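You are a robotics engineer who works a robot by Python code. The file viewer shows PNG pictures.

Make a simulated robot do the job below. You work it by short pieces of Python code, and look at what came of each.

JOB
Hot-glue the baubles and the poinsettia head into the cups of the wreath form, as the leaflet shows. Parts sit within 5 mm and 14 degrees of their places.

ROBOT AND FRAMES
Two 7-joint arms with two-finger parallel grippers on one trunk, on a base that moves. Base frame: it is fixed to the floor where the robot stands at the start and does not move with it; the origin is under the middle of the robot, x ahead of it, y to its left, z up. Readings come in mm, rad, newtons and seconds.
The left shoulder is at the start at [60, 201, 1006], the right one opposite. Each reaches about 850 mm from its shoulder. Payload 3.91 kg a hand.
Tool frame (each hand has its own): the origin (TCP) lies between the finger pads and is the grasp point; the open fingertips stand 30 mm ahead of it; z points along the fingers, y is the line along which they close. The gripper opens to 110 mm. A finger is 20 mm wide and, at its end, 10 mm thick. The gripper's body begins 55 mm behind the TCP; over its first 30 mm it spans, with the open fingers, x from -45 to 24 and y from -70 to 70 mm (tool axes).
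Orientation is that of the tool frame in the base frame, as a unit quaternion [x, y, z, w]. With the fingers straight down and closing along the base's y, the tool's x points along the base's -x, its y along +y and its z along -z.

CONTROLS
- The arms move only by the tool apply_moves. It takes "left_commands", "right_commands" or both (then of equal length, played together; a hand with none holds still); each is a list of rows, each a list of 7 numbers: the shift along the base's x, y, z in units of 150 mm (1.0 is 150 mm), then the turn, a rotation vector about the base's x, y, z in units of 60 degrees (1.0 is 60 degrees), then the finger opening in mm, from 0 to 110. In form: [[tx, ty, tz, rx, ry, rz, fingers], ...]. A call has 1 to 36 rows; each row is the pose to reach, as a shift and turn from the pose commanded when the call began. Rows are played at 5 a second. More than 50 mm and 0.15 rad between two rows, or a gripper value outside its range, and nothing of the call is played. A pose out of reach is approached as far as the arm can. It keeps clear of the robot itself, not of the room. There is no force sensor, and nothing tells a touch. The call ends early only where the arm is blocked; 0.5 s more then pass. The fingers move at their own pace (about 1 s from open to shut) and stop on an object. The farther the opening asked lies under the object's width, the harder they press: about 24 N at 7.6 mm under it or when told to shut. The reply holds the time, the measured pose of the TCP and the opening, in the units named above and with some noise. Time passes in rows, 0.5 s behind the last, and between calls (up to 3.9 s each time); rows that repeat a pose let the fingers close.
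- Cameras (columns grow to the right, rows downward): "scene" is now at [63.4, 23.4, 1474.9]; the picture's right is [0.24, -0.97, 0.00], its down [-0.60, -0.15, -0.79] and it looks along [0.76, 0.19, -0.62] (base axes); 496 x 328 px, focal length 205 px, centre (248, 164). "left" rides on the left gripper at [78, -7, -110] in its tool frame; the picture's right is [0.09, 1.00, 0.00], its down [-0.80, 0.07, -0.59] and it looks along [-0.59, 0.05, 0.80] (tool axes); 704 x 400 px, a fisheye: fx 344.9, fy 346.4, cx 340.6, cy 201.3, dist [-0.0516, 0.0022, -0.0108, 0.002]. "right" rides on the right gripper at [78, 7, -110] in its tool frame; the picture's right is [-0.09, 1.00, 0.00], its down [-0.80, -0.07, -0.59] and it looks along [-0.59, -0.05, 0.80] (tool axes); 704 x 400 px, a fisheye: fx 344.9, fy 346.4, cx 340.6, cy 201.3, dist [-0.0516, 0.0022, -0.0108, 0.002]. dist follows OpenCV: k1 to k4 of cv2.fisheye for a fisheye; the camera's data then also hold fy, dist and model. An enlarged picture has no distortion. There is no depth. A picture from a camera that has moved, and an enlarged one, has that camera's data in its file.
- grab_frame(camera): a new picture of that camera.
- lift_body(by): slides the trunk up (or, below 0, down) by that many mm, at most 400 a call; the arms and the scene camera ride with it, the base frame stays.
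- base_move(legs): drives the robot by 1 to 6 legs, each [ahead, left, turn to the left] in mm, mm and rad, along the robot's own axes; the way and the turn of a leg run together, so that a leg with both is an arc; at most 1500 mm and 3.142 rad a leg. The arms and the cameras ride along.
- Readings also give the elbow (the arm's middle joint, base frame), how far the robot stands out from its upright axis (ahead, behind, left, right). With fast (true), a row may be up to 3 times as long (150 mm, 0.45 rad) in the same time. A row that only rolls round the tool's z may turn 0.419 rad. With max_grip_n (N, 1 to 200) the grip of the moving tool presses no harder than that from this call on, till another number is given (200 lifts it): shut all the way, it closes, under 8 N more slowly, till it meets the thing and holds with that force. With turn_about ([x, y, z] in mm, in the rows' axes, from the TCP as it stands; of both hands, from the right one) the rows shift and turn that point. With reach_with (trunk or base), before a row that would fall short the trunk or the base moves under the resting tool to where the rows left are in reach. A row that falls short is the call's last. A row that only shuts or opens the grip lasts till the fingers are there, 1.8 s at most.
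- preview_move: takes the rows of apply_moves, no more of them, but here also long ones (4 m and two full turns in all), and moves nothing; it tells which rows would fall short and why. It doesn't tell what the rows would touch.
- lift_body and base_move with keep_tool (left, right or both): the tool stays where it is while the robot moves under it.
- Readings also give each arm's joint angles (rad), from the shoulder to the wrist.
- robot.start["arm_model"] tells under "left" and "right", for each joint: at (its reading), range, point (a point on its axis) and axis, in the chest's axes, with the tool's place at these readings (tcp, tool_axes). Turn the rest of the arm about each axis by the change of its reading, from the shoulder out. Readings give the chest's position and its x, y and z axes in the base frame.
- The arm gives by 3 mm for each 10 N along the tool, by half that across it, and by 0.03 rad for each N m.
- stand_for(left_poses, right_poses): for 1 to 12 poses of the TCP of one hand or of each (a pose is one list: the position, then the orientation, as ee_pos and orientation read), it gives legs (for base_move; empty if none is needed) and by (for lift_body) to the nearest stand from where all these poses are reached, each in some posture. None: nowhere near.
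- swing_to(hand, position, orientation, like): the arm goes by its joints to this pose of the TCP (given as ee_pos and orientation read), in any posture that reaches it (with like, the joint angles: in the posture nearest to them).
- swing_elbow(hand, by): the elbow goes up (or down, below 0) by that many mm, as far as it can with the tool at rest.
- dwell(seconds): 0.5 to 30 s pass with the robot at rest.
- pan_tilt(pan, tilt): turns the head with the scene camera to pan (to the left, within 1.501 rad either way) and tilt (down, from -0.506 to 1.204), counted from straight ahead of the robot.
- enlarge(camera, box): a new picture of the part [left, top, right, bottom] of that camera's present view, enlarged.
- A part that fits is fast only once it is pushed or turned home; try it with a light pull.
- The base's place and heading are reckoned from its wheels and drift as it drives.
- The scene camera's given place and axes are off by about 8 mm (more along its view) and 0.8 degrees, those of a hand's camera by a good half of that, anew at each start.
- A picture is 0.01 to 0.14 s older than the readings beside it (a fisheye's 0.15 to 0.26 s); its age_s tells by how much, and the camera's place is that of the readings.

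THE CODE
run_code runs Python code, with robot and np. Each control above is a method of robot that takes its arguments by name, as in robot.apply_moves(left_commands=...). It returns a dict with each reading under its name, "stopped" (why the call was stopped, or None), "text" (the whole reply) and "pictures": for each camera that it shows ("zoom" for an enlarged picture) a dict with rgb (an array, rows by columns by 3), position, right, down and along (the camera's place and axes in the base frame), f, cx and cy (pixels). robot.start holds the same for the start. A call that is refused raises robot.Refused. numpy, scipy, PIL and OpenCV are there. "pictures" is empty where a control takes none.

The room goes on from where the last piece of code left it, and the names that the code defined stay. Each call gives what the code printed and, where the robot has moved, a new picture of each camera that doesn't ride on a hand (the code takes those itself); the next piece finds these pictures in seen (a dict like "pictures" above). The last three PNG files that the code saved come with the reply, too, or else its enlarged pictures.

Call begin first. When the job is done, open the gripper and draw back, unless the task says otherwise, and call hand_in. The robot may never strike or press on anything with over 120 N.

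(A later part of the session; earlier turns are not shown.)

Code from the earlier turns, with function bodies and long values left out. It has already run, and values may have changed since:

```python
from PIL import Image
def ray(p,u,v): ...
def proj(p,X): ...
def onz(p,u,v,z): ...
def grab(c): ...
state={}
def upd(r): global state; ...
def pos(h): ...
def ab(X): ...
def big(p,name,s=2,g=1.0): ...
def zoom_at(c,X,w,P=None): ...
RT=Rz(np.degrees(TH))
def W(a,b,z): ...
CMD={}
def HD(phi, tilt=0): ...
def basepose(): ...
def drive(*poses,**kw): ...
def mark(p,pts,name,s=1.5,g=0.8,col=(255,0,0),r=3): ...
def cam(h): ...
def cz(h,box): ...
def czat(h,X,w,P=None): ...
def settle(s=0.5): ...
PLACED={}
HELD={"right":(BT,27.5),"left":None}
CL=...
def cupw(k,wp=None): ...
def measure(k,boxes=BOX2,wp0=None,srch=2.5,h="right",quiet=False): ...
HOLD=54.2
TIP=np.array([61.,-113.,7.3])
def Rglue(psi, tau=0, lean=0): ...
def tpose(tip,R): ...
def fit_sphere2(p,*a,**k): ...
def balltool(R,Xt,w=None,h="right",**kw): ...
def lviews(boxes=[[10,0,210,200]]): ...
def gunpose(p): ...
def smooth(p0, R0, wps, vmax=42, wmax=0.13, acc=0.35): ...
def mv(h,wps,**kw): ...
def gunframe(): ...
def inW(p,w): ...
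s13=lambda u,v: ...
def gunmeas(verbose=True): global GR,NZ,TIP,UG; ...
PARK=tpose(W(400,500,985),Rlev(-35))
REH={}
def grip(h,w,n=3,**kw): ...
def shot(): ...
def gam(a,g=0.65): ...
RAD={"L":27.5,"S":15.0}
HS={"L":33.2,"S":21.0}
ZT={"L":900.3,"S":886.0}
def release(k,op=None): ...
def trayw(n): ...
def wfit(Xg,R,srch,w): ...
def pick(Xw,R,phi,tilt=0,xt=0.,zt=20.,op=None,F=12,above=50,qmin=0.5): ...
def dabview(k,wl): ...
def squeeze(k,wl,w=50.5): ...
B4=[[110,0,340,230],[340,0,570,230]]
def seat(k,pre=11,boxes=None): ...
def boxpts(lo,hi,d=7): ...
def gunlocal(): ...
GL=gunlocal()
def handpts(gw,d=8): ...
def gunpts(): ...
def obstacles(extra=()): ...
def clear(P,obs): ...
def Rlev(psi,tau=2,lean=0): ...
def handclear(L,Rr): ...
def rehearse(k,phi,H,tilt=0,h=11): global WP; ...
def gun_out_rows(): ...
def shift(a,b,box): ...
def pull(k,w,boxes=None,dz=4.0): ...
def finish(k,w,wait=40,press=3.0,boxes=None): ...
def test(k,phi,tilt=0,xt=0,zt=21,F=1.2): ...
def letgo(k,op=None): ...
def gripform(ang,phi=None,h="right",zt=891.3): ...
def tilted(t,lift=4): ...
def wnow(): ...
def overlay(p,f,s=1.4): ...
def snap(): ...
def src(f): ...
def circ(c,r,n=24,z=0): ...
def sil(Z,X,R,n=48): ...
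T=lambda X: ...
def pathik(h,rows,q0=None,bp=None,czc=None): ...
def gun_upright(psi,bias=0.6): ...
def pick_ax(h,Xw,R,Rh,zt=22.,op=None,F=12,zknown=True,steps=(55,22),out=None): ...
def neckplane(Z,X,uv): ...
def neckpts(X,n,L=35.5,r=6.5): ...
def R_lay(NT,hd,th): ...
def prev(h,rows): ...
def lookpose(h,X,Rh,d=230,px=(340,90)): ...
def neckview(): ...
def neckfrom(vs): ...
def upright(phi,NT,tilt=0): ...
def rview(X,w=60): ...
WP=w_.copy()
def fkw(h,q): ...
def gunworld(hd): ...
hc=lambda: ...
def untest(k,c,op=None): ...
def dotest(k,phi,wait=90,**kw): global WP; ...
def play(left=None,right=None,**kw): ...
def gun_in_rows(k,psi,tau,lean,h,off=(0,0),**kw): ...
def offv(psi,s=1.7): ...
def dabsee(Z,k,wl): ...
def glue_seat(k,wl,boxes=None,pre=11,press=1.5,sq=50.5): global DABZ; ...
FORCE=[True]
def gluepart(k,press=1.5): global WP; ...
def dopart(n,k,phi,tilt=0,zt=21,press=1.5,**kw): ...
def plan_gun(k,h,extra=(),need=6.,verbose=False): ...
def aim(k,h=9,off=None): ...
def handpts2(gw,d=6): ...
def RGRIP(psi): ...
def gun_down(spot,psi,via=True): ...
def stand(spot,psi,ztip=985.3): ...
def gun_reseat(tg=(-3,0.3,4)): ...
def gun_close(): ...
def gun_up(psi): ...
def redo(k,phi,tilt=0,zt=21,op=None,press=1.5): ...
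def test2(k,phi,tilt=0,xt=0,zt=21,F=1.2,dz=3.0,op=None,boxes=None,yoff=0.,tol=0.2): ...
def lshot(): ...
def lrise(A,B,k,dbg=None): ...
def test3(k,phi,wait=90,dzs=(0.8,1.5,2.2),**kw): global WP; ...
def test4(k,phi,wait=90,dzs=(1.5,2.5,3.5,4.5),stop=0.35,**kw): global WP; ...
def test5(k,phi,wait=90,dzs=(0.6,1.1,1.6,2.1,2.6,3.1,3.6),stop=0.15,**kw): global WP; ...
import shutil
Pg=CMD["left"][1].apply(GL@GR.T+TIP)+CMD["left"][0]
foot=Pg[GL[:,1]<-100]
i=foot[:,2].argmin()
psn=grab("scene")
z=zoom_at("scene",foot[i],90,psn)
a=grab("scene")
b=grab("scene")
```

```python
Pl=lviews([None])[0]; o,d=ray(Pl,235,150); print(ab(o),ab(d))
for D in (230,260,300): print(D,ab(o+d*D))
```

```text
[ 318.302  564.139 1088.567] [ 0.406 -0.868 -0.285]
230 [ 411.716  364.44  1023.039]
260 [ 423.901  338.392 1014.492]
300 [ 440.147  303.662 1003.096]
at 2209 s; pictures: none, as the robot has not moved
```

```python
def neckshots(phis=(40,-35),tilt=0):
    Xt,R=HELD["right"]; Xi=W(460,265,995); vs=[]
    for phi in phis:
        Rh=HD(phi,tilt); tcp=Xi-Rh.apply(Xt); rows=smooth(*CMD["right"],[(np.r_[CMD["right"][0][:2],max(1012,CMD["right"][0][2])],None),(tcp,Rh)])
        c=handclear([tuple(CMD["left"])],rows); assert c>40,c
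        play(right=rows); settle(); z=czat("left",Xi+[0,0,-6],90 if R>20 else 66); X,_,q=fit_sphere2(z,Xi,R,srch=7,freeR=True); vs.append((z,X,Rh,q))
    L,r=(33.5,6) if R>20 else (R+6.5,4)
    Image.fromarray(np.hstack([mark(v[0],sil(v[0],v[1],R)+neckpts(v[1],np.array([0,0,-1.]),L,r),None,1,0.7,r=1) for v in vs])).save("l.png"); print([round(v[3],2) for v in vs]); return vs
vs=neckshots()
```

```text
[0.71, 0.58]
at 2217 s; pictures: scene, l.png
```

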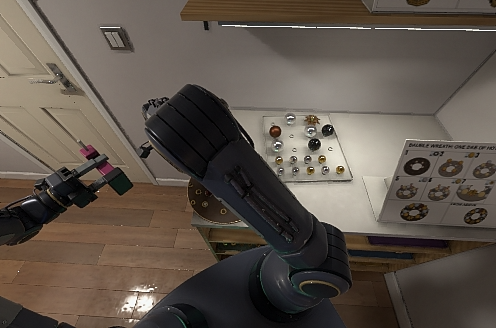

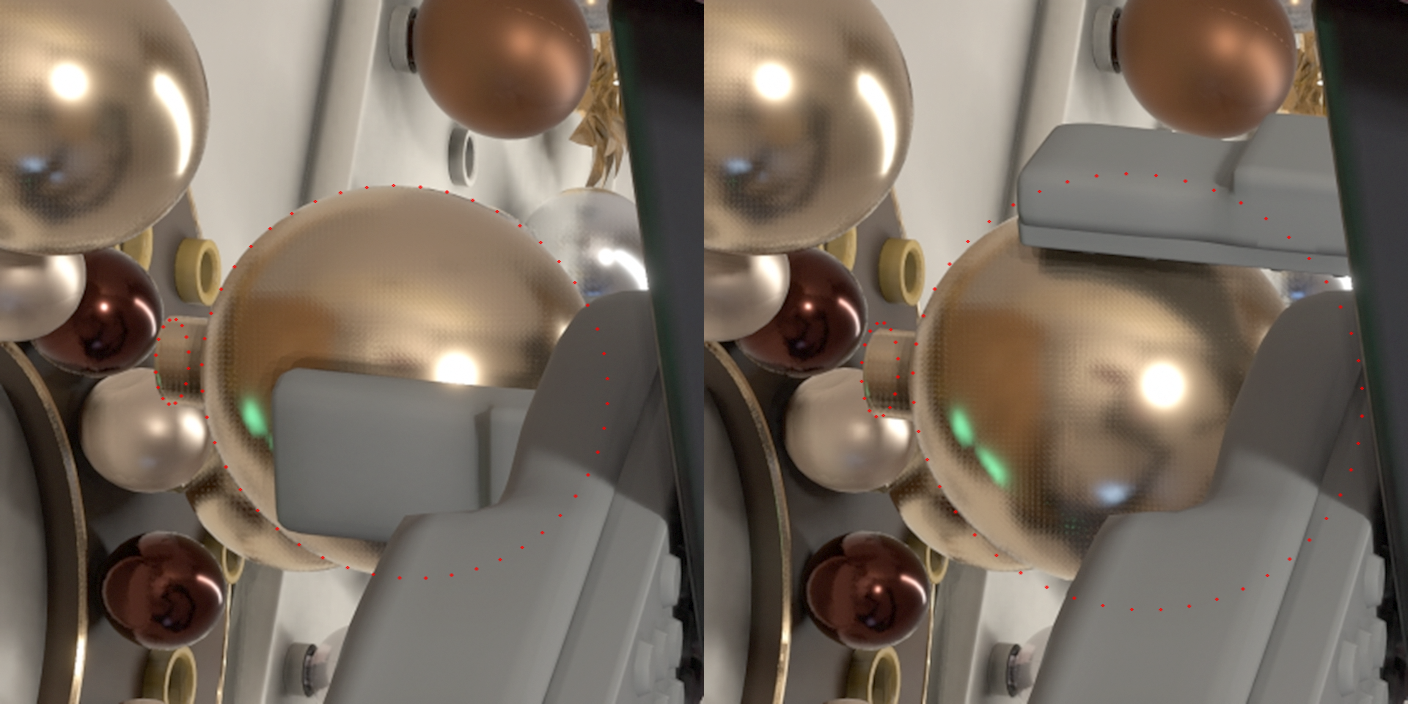

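```python
RAD["L"]=27.78; HS["L"]=32.2; ZT["L"]=899.2
HELD["right"]=(HELD["right"][0],RAD["L"])
for k_ in PLACED: PLACED[k_]=(np.r_[PLACED[k_][0][:2],32.2],RAD["L"])
PLACED["L3"]=(CL["L3"]+[1.2,1.4,32.2],RAD["L"]); PLACED["L6"]=(CL["L6"]+[0.5,0.7,32.2],RAD["L"])
def lagz(n=2):
    v=[]
    for i in range(n):
        if i: settle()
        v.append((pos("right")-CMD["right"][0])[2])
    return np.mean(v),v
TRIES=[(0,0),(1.1,0),(-1.1,0),(0,1.1),(0,-1.1),(1.6,1.3),(1.6,-1.3),(-1.6,1.3),(-1.6,-1.3)]
def seat(k,boxes,press,first=(0,0),t1=None):
    H=REH[k]["H"]
    for it in range(3):
        settle(); e,w,ps,st=measure(k,boxes)
        if st[0]<25 or np.hypot(*e[:2])>5: raise RuntimeError("lost track")
        if np.hypot(*e[:2])<(1.6 if k[0]!="S" else 1.3) or it==2: break
        c=CMD["right"][0]-np.r_[e[:2],0]; play(right=[(c+[0,0,4],CMD["right"][1]),(c,CMD["right"][1])])
    c=CMD["right"][0]; d=np.r_[e[:2]*0.9,0]; zs=c[2]-(e[2]-H); Rh=CMD["right"][1]
    for i,t in enumerate(TRIES):
        xy=(c-d+Rh.apply([t[0]+first[0],t[1]+first[1],0]))[:2]
        pre=[] if i==0 else [(np.r_[CMD["right"][0][:2],zs+8],Rh),(np.r_[xy,zs+11],Rh)]
        play(right=pre+[(np.r_[xy,zs+z],Rh) for z in (8.5,5,1,-press)]); t2=state["time_s"]; l0=lagz(1)[0]; settle(); lg,v=lagz(1)
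        if 2.8<lg<5: lg,v=lagz(3)
        print(" try",t,"lag %.1f then"%l0,np.round(v,1),"at %.1f s"%(t2-(t1 or t2)))
        if lg<3.9: break
    else:
        mv("right",[(np.r_[CMD["right"][0][:2],zs+40],Rh)],vmax=10); raise RuntimeError("not seated")
    e,w,ps,st=measure(k,boxes,wp0=np.r_[w[:2],w[2]-press,w[3]]); return e,w,t
def glue_seat(k,wl,boxes=None,pre=11,press=1.5,sq=50.5):
    global DABZ
    boxes=boxes or B4; r=REH[k]; H=r["H"]; L=gun_out_rows()
    for dl in range(3,12):
        Rr=[tuple(CMD["right"])]*dl+smooth(*CMD["right"],[(r["hov"],r["R"]),(np.r_[r["hov"][:2],r["z"]+pre],None)],vmax=47,acc=0.4)
        c=handclear([l[:2] for l in L],Rr)
        if c>32: break
    print(" rows",len(L),len(Rr),"hand clearance %.0f"%c); assert c>32
    P=lviews([None])[0]; u,v=proj(P,cupw(k,wl)); l,t=int(np.clip(u-32,0,640)),int(np.clip(v-35,0,330)); box=[l,t,l+70,t+70]; d0=lviews([box])[0]; f0=dabsee(d0,k,wl)
    t0=state["time_s"]; w1=grip("left",sq,2); t1=state["time_s"]; d1=lviews([box])[0]; f1=dabsee(d1,k,wl); DABZ=(d0,d1,k,wl)
    Image.fromarray(np.hstack([gam(d0["rgb"]),gam(d1["rgb"])])).resize((1056,528)).save("dab.png"); print(" dab seen %.3f -> %.3f"%(f0[0],f1[0]),f1[1],"w",w1)
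    if f1[0]-f0[0]<0.04 and not FORCE[0]:
        grip("left",HOLD,1); raise RuntimeError("no dab seen")
    play(left=L,right=Rr)
    e,w,t=seat(k,boxes,press,r.get("first",(0,0)),t1); return e,w
def deckclear(P):
    A=P@RT.as_matrix(); m=A[:,0]<basepose()[0]+275
    return (A[m,2].min()-925) if m.any() else 99
def plan_gun(k,h,extra=(),need=6.,verbose=False):
    obs=obstacles(extra); Pg=gunpts(); tg=cupw(k)+[0,0,h]; out=[]; Gp=GL@GR.T+TIP
    for psi in (-40,-30,-50,-20,-60,-70):
        for tau in (0,3,6,9,12,15):
            for lean in (-8,-4,0,4,8,12,16,20,24):
                P_,R_=tpose(tg,Rlev(psi,tau,lean)); c=min(clear(R_.apply(Pg)+P_,obs),deckclear(R_.apply(Gp)+P_)-8)
                out.append((min(c,need)*10-tau*0.8-abs(lean)*0.3-abs(psi+40)*0.15,psi,tau,lean,round(float(c),1)))
    out.sort(reverse=True); bad=set()
    for o in out[:200]:
        if (o[1],o[2],o[3]//9) in bad: continue
        rows=gun_in_rows(k,*o[1:4],h-8,vmax=90,wmax=0.25,acc=1); rows=rows+[(rows[-1][0]+W(-22,-12,0),rows[-1][1])]
        t=prev("left",rows)
        if verbose: print(o,t[:120])
        if t.startswith("every"): return o[1:]
        bad.add((o[1],o[2],o[3]//9))
    raise RuntimeError("no gun pose")
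print(np.allclose(W(1,2,3)@RT.as_matrix(),[1,2,3]))
print("L9",plan_gun("L9",9),"L0",plan_gun("L0",9))
rehearse("L0",49.5,HS["L"])
```

```text
True
L9 (-50, 0, 8, 8.3) L0 (-40, 0, 8, 8.8)
 in hand [-0.506 -0.144 21.633] 0.97
  part-cup [ -0.069   1.751 118.499] wp [462.473 127.683 869.866   1.884] n 385 frac 0.90 rms 1.23
 gun plan (-40, 0, 8, 10.8)
at 2223 s; pictures: scene, 2631_zoom.png, 2632_zoom.png, 2633_zoom.png
```

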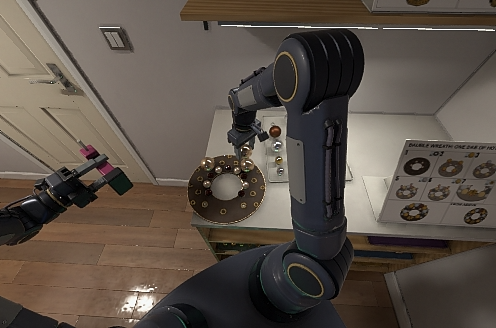

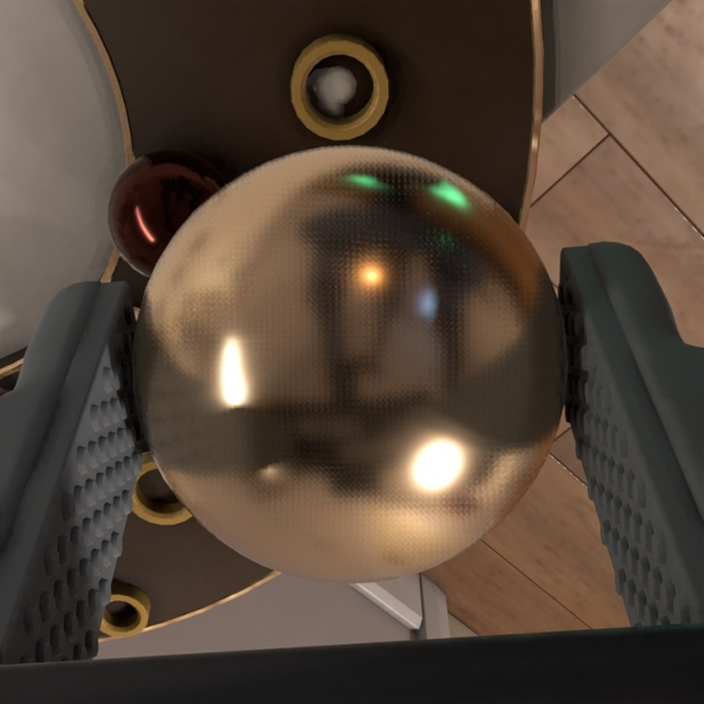

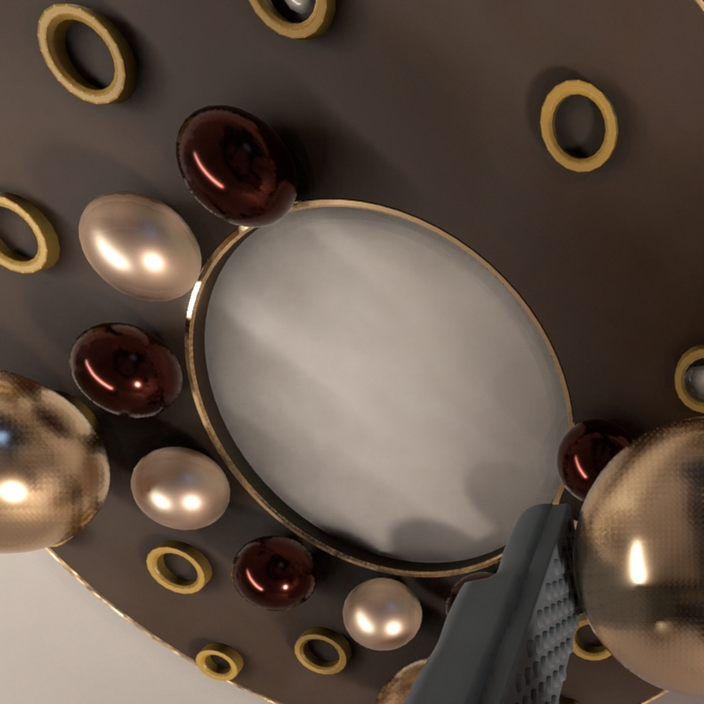

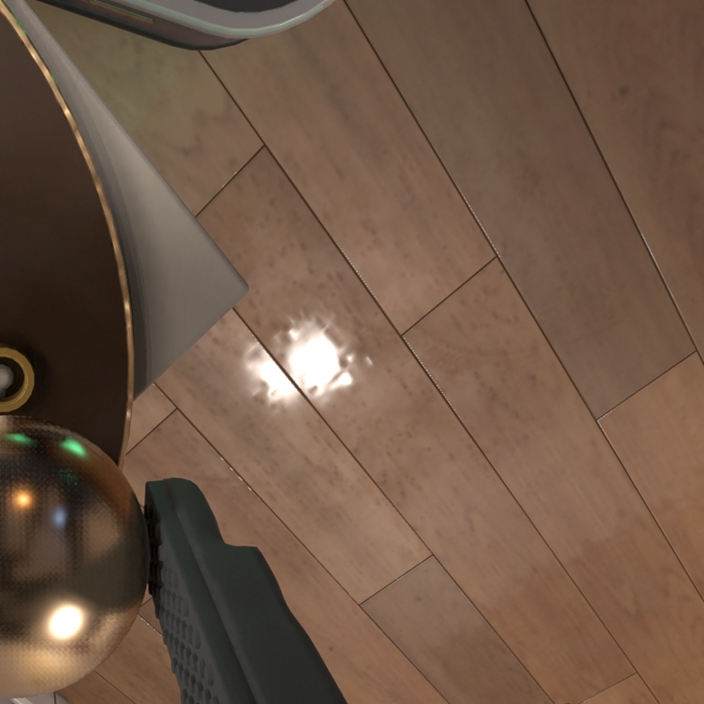

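```python
def probe(k,off,boxes=None,depth=0.8):
    boxes=boxes or B4; r=REH[k]; H=r["H"]; Rh=r["R"]; o=Rh.apply([off[0],off[1],0])
    mv("right",[(np.r_[CMD["right"][0][:2],max(CMD["right"][0][2],r["z"]+22)],None),(np.r_[r["hov"][:2],max(CMD["right"][0][2],r["z"]+22)],Rh),(np.r_[r["hov"][:2],r["z"]+11],None)],vmax=30); settle()
    e,w,ps,st=measure(k,boxes,quiet=True); c=CMD["right"][0]; zs=c[2]-(e[2]-H); xy=(c-e+o)[:2]; r["hov"][:2]=(c-e)[:2]
    play(right=[(np.r_[xy,zs+z],Rh) for z in (9,7.5,6.5)]); settle(); e1,w1,_,_=measure(k,boxes,wp0=w,quiet=True)
    play(right=[(np.r_[xy,zs+z],Rh) for z in (4.5,2.5,depth)]); settle(); lg,v=lagz(3); e2,w2,_,_=measure(k,boxes,wp0=w,quiet=True)
    print(" off",off,"above rim",Rh.inv().apply(e1-[0,0,H]).round(1),"down",Rh.inv().apply(e2-[0,0,H]).round(1),"lag %.1f"%lg,"form",w2.round(1))
    mv("right",[(np.r_[xy,zs+22],Rh)],vmax=6); return lg
for off in [(0,0),(1.3,0),(-1.3,0),(0,1.3),(0,-1.3)]: probe("L0",off)
print(balltool(RAD["L"],HELD["right"][0])[:2],HELD["right"][0])
```

```text
off (0, 0) above rim [ 0.3  0.1 -5.7] down [-0.3  0.3 -0.3] lag 1.4 form [462.6 126.8 870.3   1.9]
 off (1.3, 0) above rim [ 1.3  0.1 -6.2] down [ 1.2 -0.3 -0.9] lag 0.6 form [462.8 128.  869.9   2. ]
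LAG right [-1.659 -0.173  4.421]
 off (-1.3, 0) above rim [-0.5 -0.2 -6.9] down [-1.2 -0.3 -1.3] lag 0.4 form [462.5 126.9 870.1   1.9]
 off (0, 1.3) above rim [-0.   1.6 -6.7] down [-0.1  0.9 -1. ] lag 1.9 form [462.2 127.4 869.8   2. ]
 off (0, -1.3) above rim [-0.2 -0.6 -6.5] down [-0.4 -0.9 -0.6] lag 0.6 form [462.  127.5 870.3   2.1]
(array([-0.883, -0.157, 21.943]), 0.95) [-0.506 -0.144 21.633]
at 2259 s; pictures: scene, 2710_zoom.png, 2711_zoom.png, 2713_zoom.png
```

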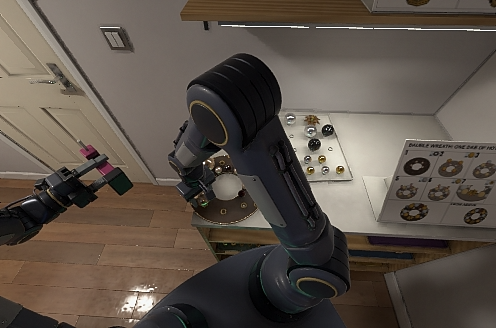

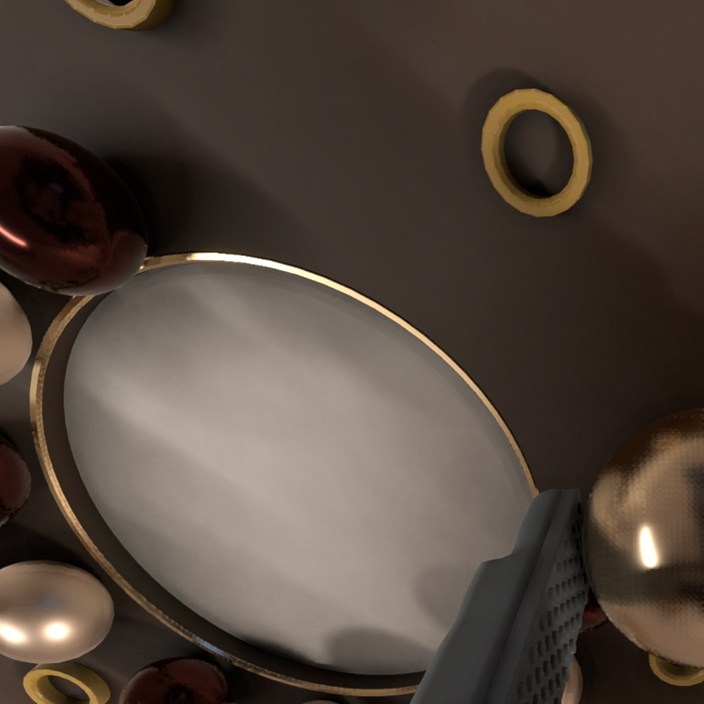

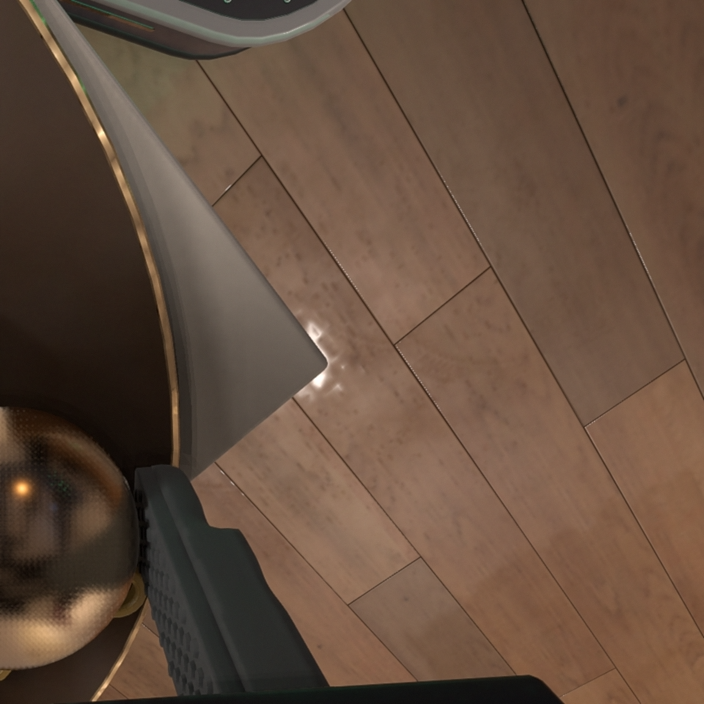

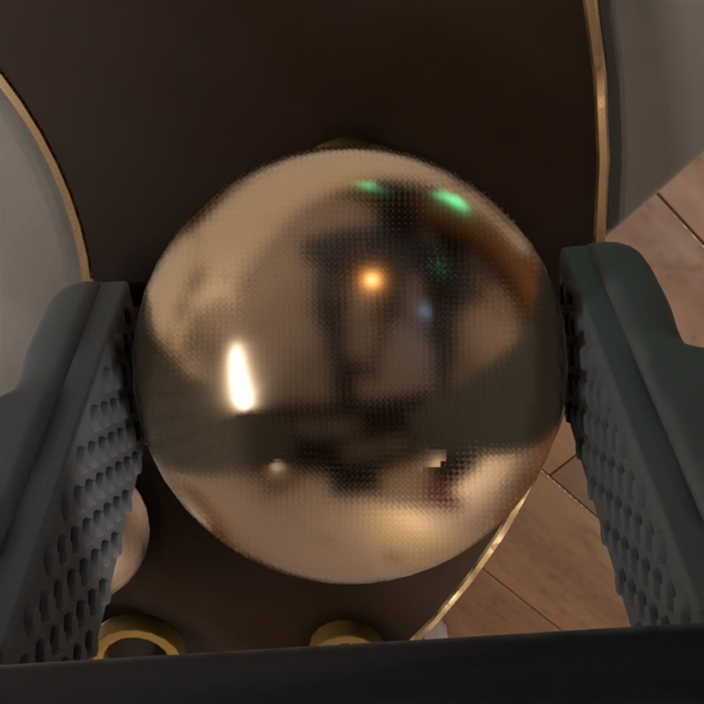

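```python
rehearse("L0",49.5,HS["L"]); REH["L0"]["first"]=(0.2,0); FORCE[0]=True
try: gluepart("L0")
finally: FORCE[0]=False
```

```text
in hand [-0.517 -0.138 21.601] 0.97
  part-cup [ -0.408   0.347 118.14 ] wp [463.183 127.699 870.259   2.123] n 388 frac 0.91 rms 1.15
 gun plan (-40, 0, 8, 10.8)
 gun tip [  79.388 -112.655    3.72 ] rot [ 1.7 -1.5  3.3] res 0.90 w 55.1
 tip-cup [-1.28   0.695 37.624] wl [462.893 127.396 869.9     1.779] 318 0.81 1.55 lag [-1.2  0.5 -0.3]
 tip-cup [-0.042  0.153  9.161] wl [462.944 127.34  869.769   1.778] 302 0.8 1.68 lag [-0.3 -0.9  0.9]
 rows 11 11 hand clearance 44
 dab seen 0.217 -> 0.264 [0.4 0.6] w 52.0
  part-cup [ 0.274  0.041 42.779] wp [462.949 127.788 870.68    2.175] n 155 frac 0.93 rms 0.90
 try (0, 0) lag 1.4 then [1.2] at 4.8 s
  part-cup [ 0.492  0.464 32.894] wp [462.282 127.053 868.485   2.112] n 119 frac 0.95 rms 0.91
track [462.609 126.262 869.687   2.073] n 474/506 rms 1.05
 placed L0 free [-0.468 -0.756 32.127] at seat z [-0.485 -0.773 32.2  ] 0.79
 gun tip [  84.391 -108.937    1.019] rot [ 2.8 -0.3  6.4] res 0.92 w 55.6
[ 5.58 -1.22  6.03]
at 2281 s; pictures: scene, dab.png, r.png
```

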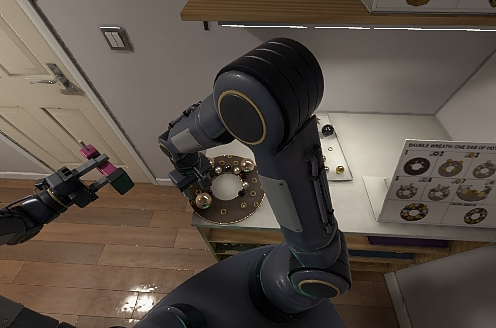

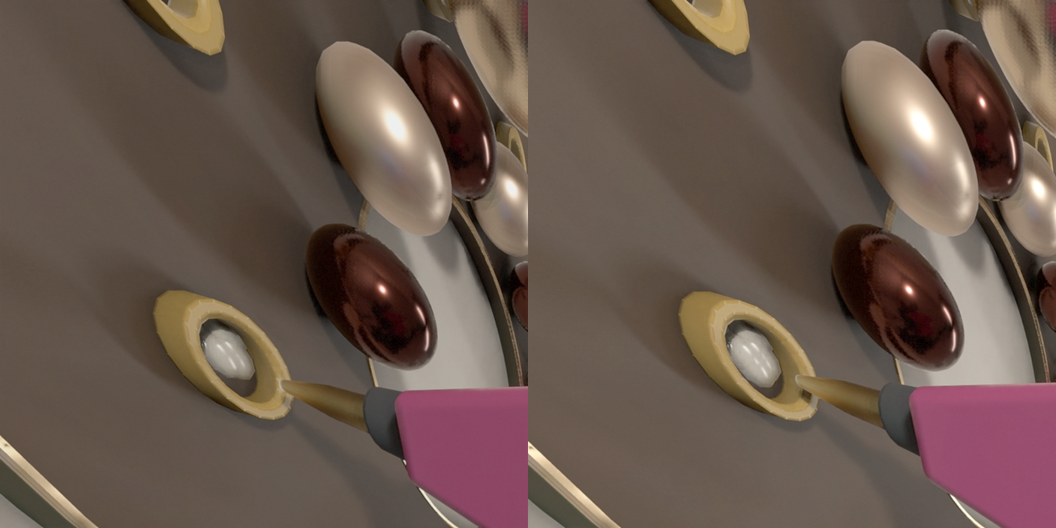

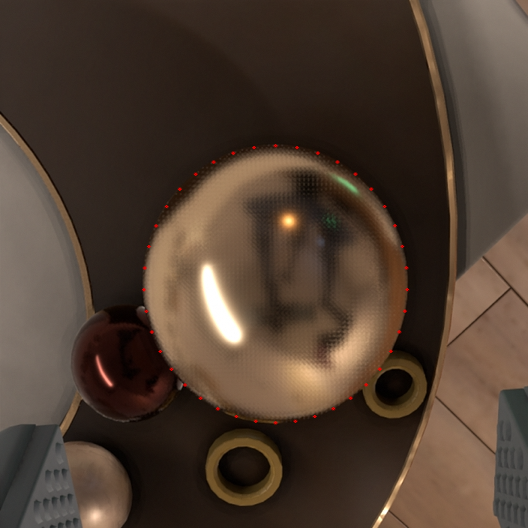

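```python
mv("right",[(W(470,-120,1060),HD(5.4))])
gun_down((712,176),-45)
c=CMD["left"]; back=c[1].apply([0,0,-1.]); obs=obstacles()
rows=smooth(*c,[(c[0]+back*58,None),(c[0]+back*64+[0,0,60],None),(c[0]+back*150+[0,0,130],None)],vmax=14)
print([round(clear(r[1].apply(handpts2(70))+r[0],obs),1) for r in rows])
```

```text
clear 50.9 227
 gun tip [  84.896 -108.64     0.945] rot [ 2.8 -0.4  6.6] res 0.94 w 55.8
 gun tip [  84.906 -108.64     0.882] rot [ 2.9 -0.4  6.6] res 0.93 w 55.8
 gun tip [  84.875 -108.643    0.58 ] rot [ 2.9 -0.2  6.6] res 0.91 w 55.9
 lag [-0.9 -0.3  1. ] [ 5.712 -1.206  6.04 ]
 gun tip [  84.719 -108.039   -0.302] rot [2.8 0.5 6.6] res 0.89 w 69.5
[ 5.57  -0.629  5.84 ] up [ 0.034 -0.05   0.998] tip [806.363 260.74  984.35 ]
[np.float64(7.5), np.float64(8.1), np.float64(8.8), np.float64(9.6), np.float64(10.4), np.float64(21.2), np.float64(34.7), np.float64(44.8), np.float64(52.5), np.float64(60.3), np.float64(82.8), 99, 99, 99, 99, 99, 99, 99, 99]
at 2304 s; pictures: scene, 2760_zoom.png, 2763_zoom.png, 2769_zoom.png
```

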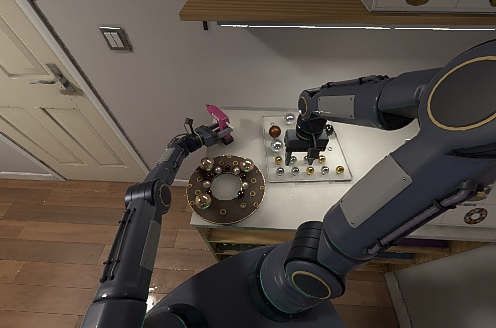

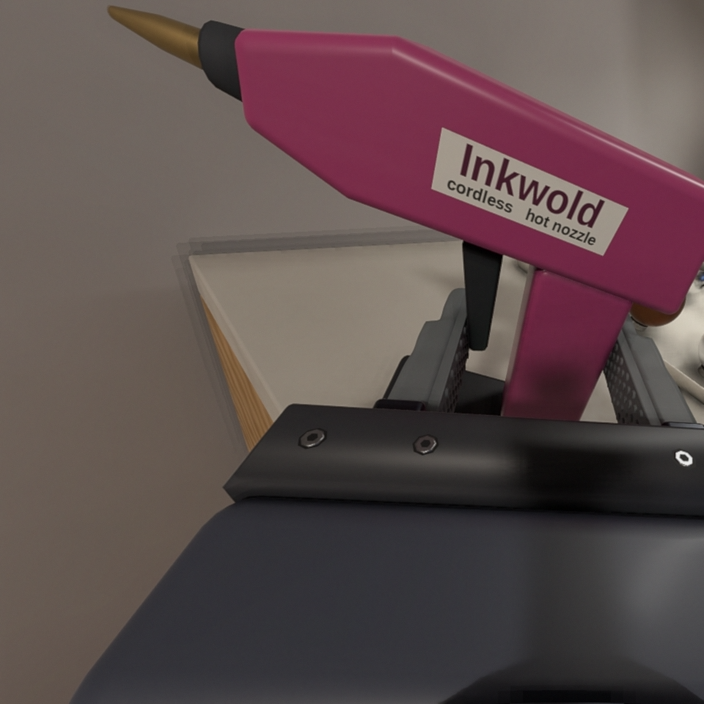

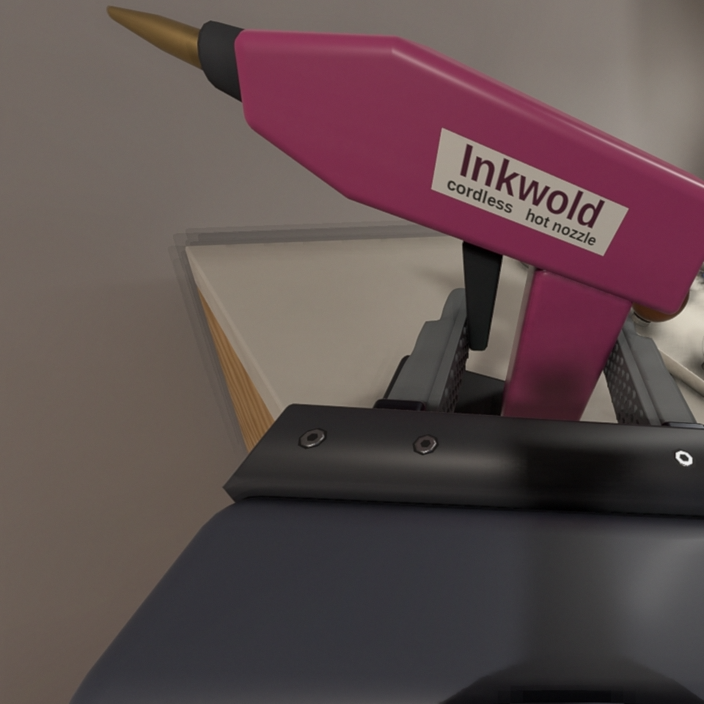

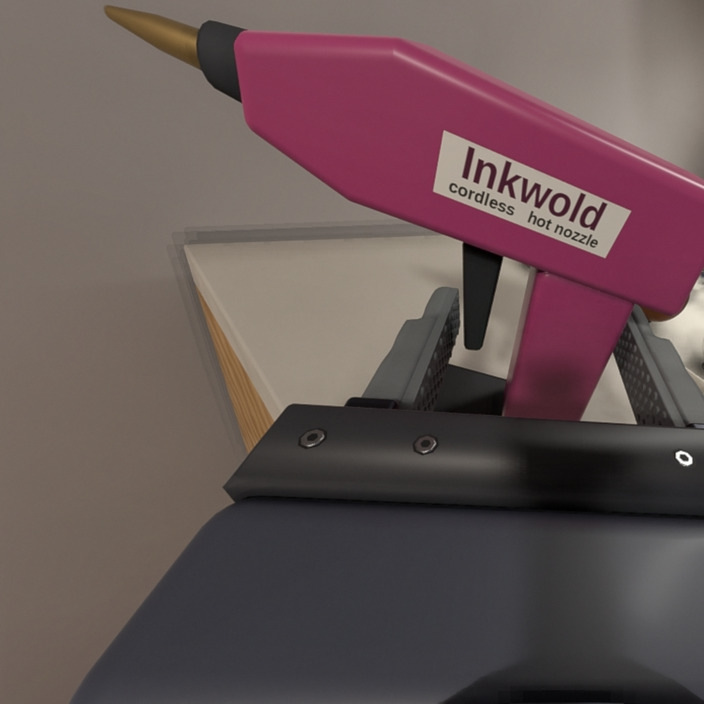

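```python
gun_reseat(); GRIPPOSE=(CMD["left"][0].copy(),CMD["left"][1]); print(ab(GRIPPOSE[0]))
def gun_leave():
    c=CMD["left"]; back=c[1].apply([0,0,-1.]); obs=obstacles()
    rows=smooth(*c,[(c[0]+back*60,None),(c[0]+back*66+[0,0,60],None),(c[0]+back*150+[0,0,130],None)],vmax=16)
    cl=min(clear(r[1].apply(handpts2(70))+r[0],obs) for r in rows); print(" clear",cl); assert cl>5; play(left=rows)
gun_leave()
mv("left",[(W(430,420,1090),Rglue(-45,20,-90))])
for tg,Rh in ((W(330,480,850),Rglue(-110,20,-90)),(W(330,480,850),Rglue(-100,30,-90)),(W(380,450,800),Rglue(-110,35,-90))):
    rows=smooth(*CMD["left"],[(np.r_[tg[:2],1050],Rh),(tg,Rh)],vmax=100,wmax=0.3,acc=1); print(prev("left",rows)[:200], pathik("left",rows)[-1])
```

```text
heading 47.46971614311384 turn 6.495204327405551
 gun tip [  90.878 -102.688   11.148] rot [ 0.  -2.9 10.1] res 0.99 w 69.5
 hc [ 5.29  -0.224  7.276]
 hc [-2.489  0.493  3.095]
[716.767 175.716 939.026]
 clear 10.374483284927578
left hand would fall short: row 4, 5, 6 (row 4: joint 5, 6 at its end (1 is at the shoulder); short by 27.0 mm and 0.227 rad; no clear posture reaches the last pose from here; it does with the base 10 (array([ 0.327,  1.53 , -0.099,  0.538, -2.852, -1.997, -2.483]), np.float64(20.532140671747488), [array([ -42.,  228., 1132.]), array([ 181.,  482., 1109.]), array([378., 650., 934.])], np.float64(0.010000000000000231))
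every row is in reach (array([ 0.255,  1.452, -0.359,  0.676, -2.605, -1.852, -2.509]), np.float64(0.0007437354447278113), [array([ -42.,  228., 1132.]), array([ 192.,  472., 1141.]), array([361., 655., 953.])], np.float64(0.15473225493157305))
every row is in reach (array([ 0.239,  1.76 , -0.15 ,  0.168, -2.852, -1.974, -2.409]), np.float64(0.007528233046332036), [array([ -42.,  228., 1132.]), array([ 211.,  436., 1046.]), array([437., 608., 918.])], np.float64(0.010000000087396543))
at 2314 s; pictures: scene, 2773_zoom.png, 2776_zoom.png
```

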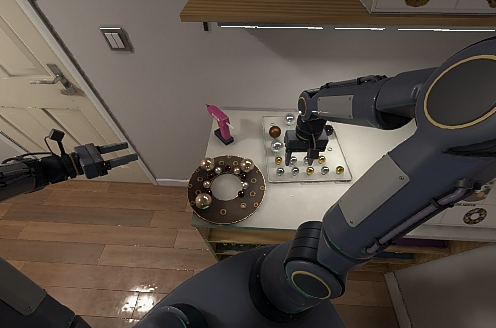

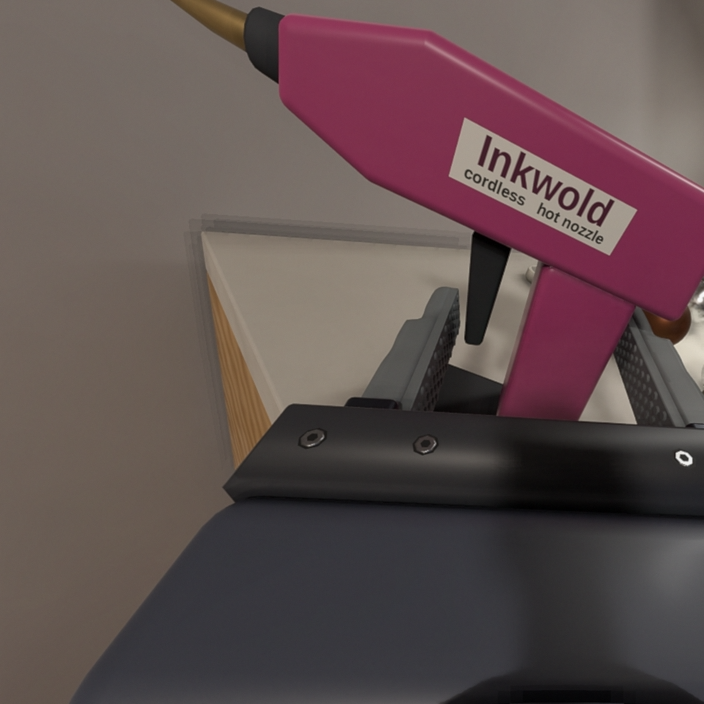

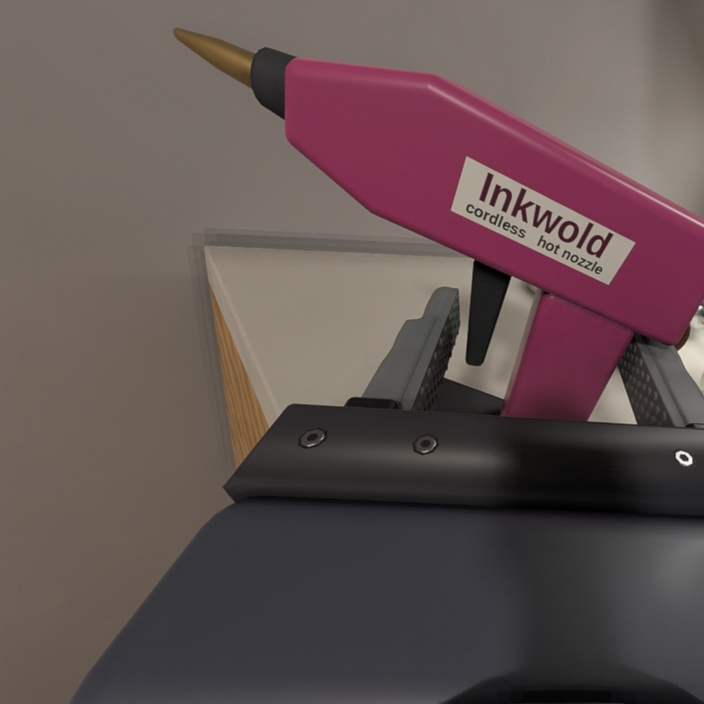

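```python
Rh=Rglue(-90,15,-90); tg=W(300,470,900)
rows=smooth(*CMD["left"],[(np.r_[tg[:2],1050],Rh),(tg,Rh)],vmax=40); t_=prev("left",rows); print(t_[:200]); assert t_.startswith("every")
play(left=rows); settle(); P=cam("left"); big(P,"l.png",2,0.6)
z=cz("left",[200,0,500,300]); big(z,"r.png",1.4,0.55)
```

```text
every row is in reach
at 2318 s; pictures: scene, l.png, r.png
```

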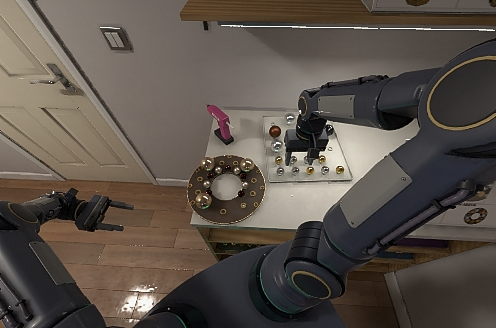

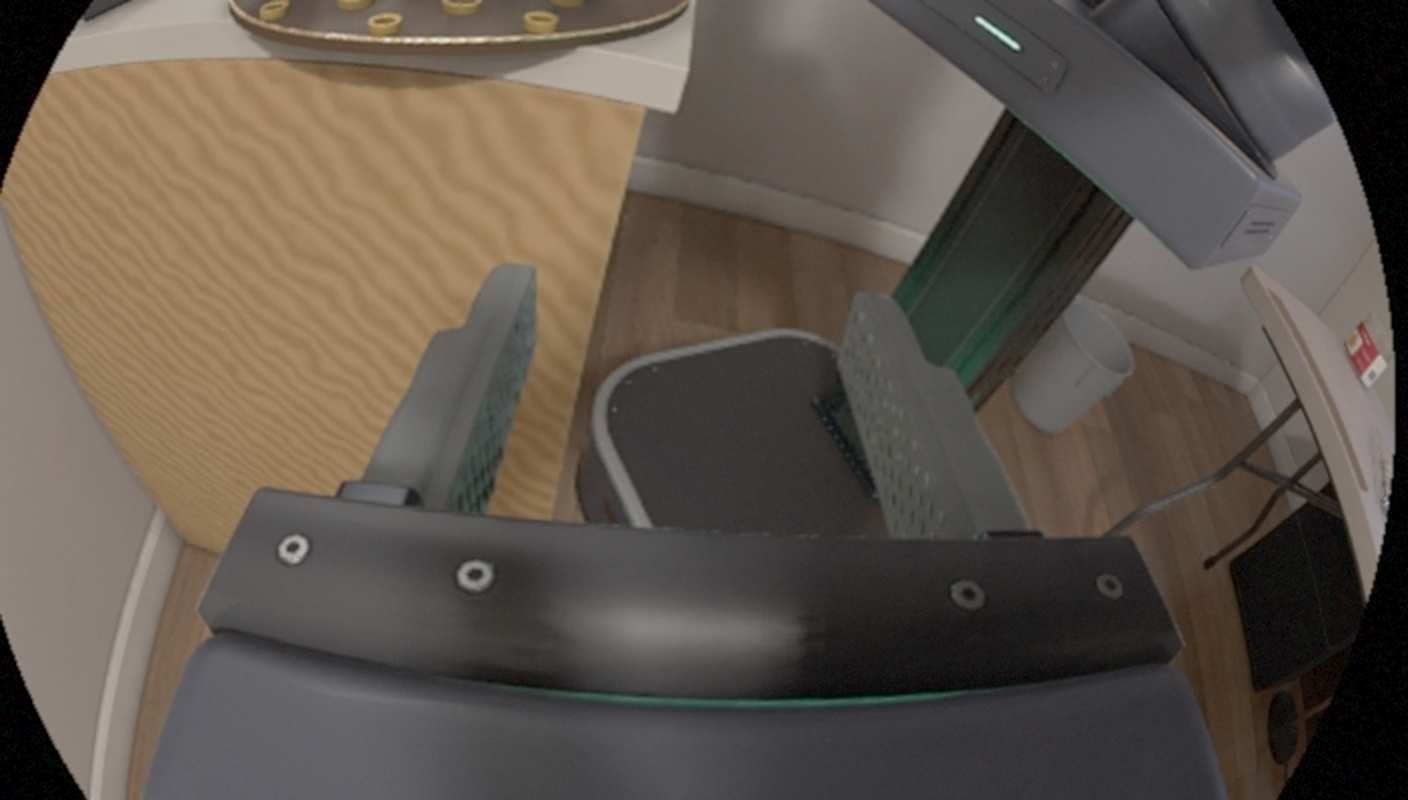

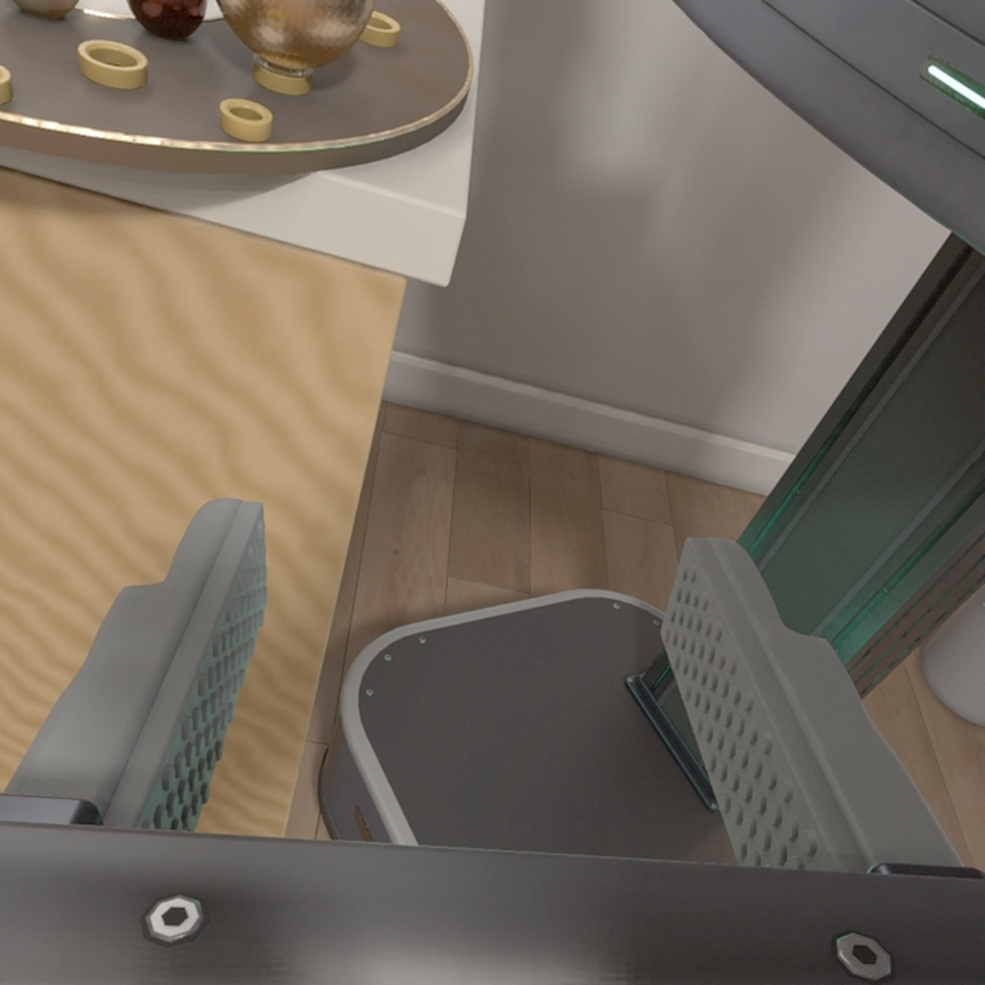

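```python
ims=[]
for tg,Rh in ((W(280,450,920),Rglue(-90,50,-90)),(W(280,480,920),Rglue(-90,85,-90))):
    rows=smooth(*CMD["left"],[(tg,Rh)],vmax=40); t_=prev("left",rows); print(t_[:200])
    if t_.startswith("every"): play(left=rows); settle(); ims.append(cam("left"))
for P,n in zip(ims,("l.png","r.png")): big(P,n,2,0.6)
print(state["left_joint angles"])
```

```text
every row is in reach
every row is in reach
[-0.424, 0.892, -0.859, 1.752, -2.621, -0.77, -2.513]
at 2323 s; pictures: scene, l.png, r.png
```

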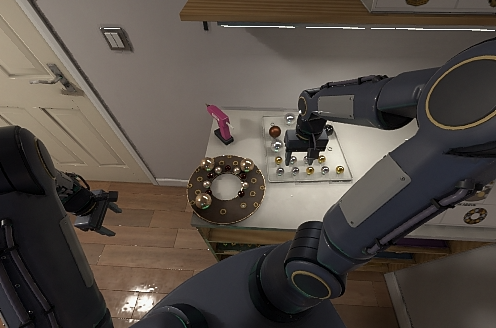

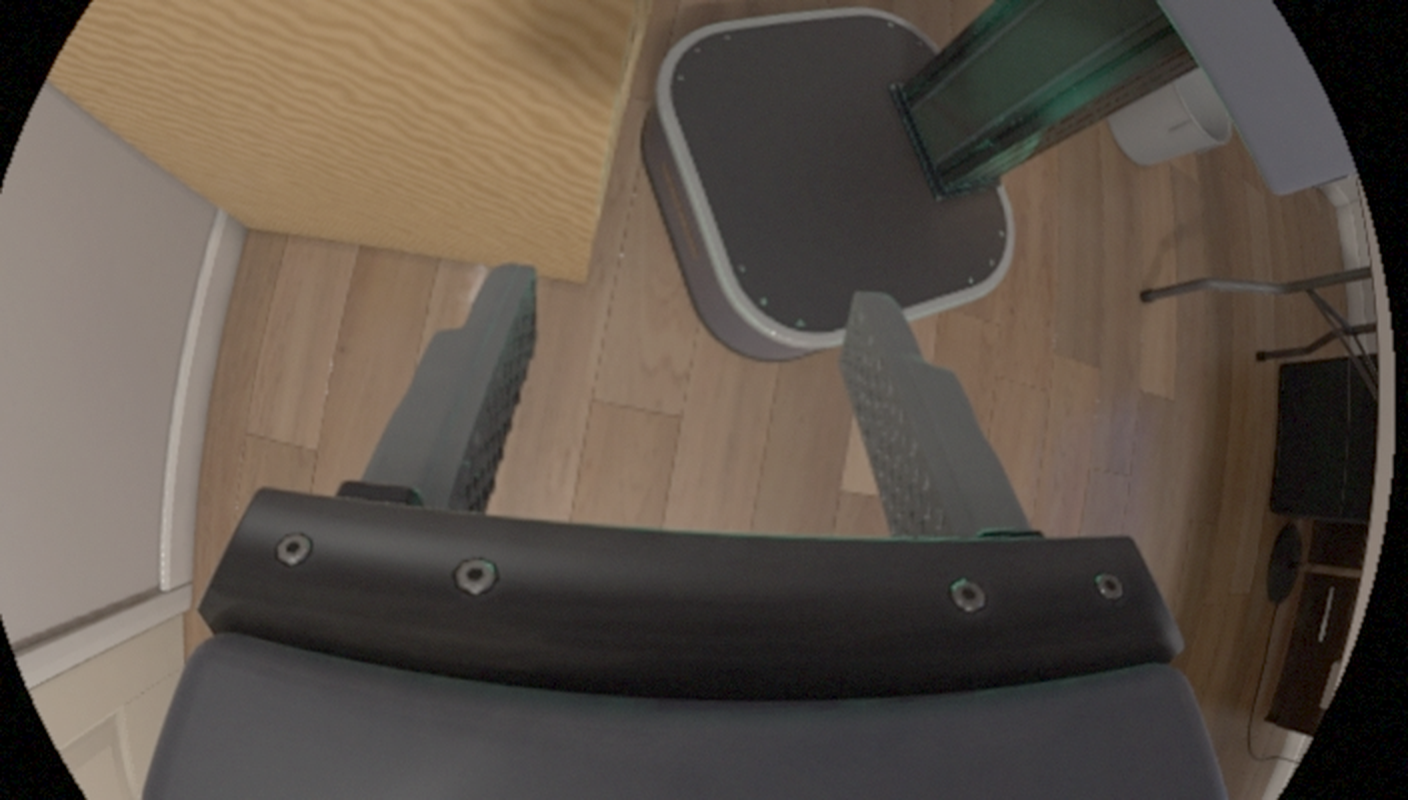

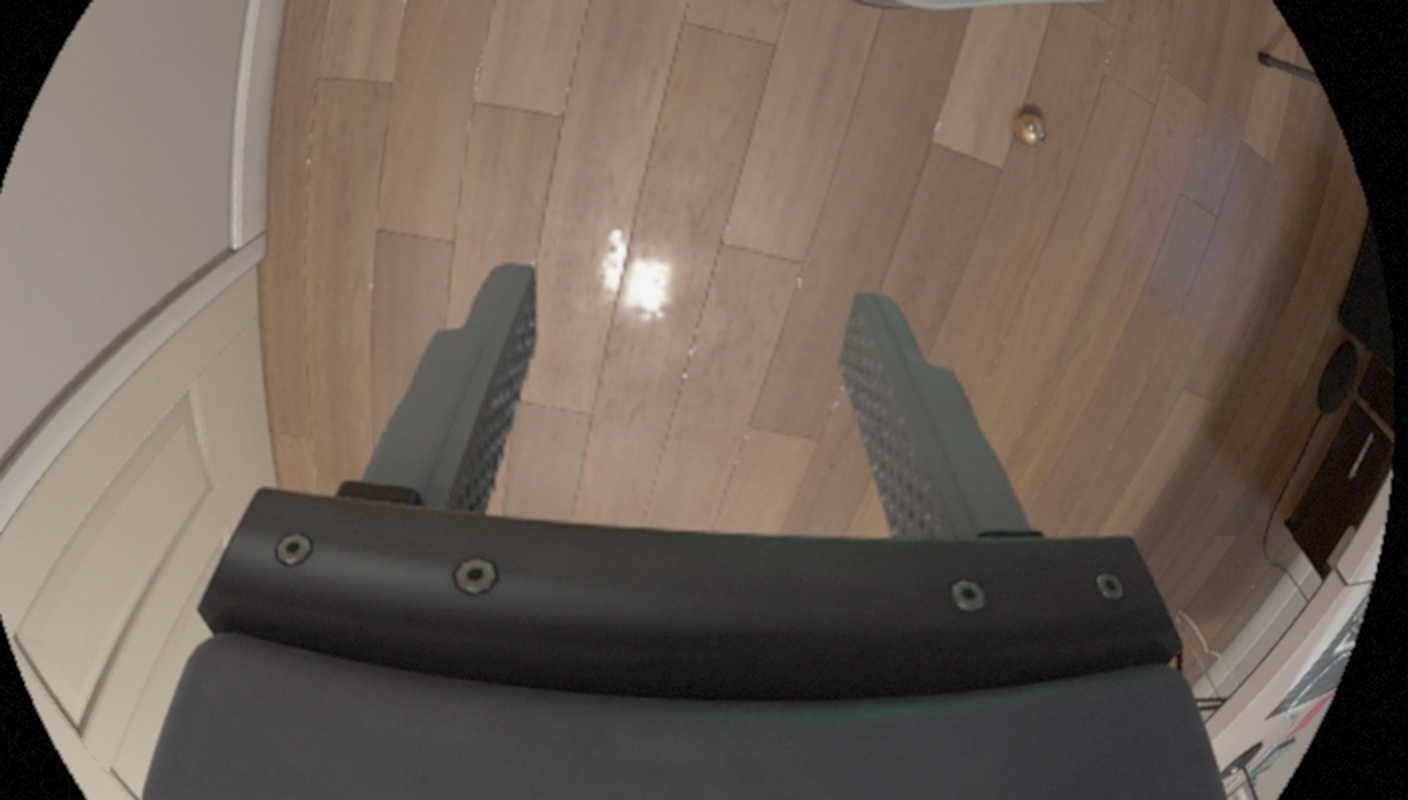

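```python
XF=onz(ims[1],515,64,27.8); print(ab(XF)); z=czat("left",XF,66); X,_,q=fit_sphere2(z,XF,27.78,srch=25,freeR=True); print(ab(X),q); mark(z,sil(z,X,27.78),"l.png",1.2,0.6,r=1); zF=z; XFf=X
```

```text
[-301.047  384.035   27.8  ]
[-302.879  388.34    31.708] 0.8333333333333334
at 2323 s; pictures: l.png
```

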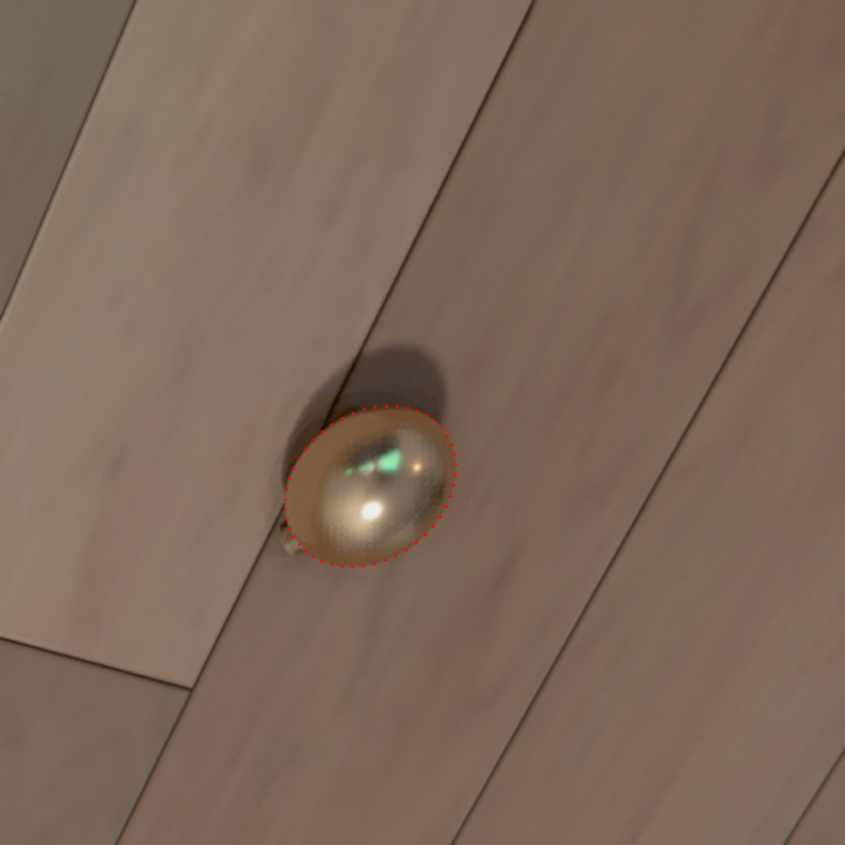

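```python
m,cs=neckplane(zF,XFf,(290/1.2,541/1.2)); az=np.radians(np.arange(-60,130,0.5)); th=np.radians(46.5)
N=np.array([W(np.cos(a)*np.sin(th),np.sin(a)*np.sin(th),-np.cos(th)) for a in az]); print("neck heading",np.degrees(az[np.argmin(abs(N@m))]))
WORK=basepose().copy(); CZ_WORK=state["chest position"][2]; WP_before=WP.copy(); print(WORK,CZ_WORK)
rows=smooth(*CMD["left"],[(W(280,480,1050),Rglue(-45,50,-90)),(W(230,400,1150),Rglue(-10,50,-90))]); print(prev("left",rows))
play(left=rows,right=smooth(*CMD["right"],[(W(440,-40,1130),HD(20))])); print(state["stands out"],state["left_joint angles"],state["right_joint angles"])
upd(robot.pan_tilt(pan=0,tilt=1.1))
drive((-60,10,135)); settle(); psn=grab("scene"); big(psn,"s.png",2.2,0.7); print(proj(psn,XFf),[ab(x).round() for x in (pos("left"),state["left_elbow"],pos("right"),state["right_elbow"])])
```

```text
neck heading 78.0
[ 8.067 25.283 30.174] 1130.0
every row is in reach
[423.0, 287.0, 377.0, 392.0] [0.045, -0.195, -0.08, 2.192, -2.859, -0.667, -0.939] [-0.78, -0.037, -0.74, 1.995, -0.405, 1.216, 0.37]
base [-54.541  10.983 134.051]
[259.453 208.102] [array([-475.,  132., 1152.]), array([-280., -211., 1444.]), array([ -98.,  442., 1130.]), array([ 143.,  271., 1443.])]
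at 2334 s; pictures: scene, s.png
```

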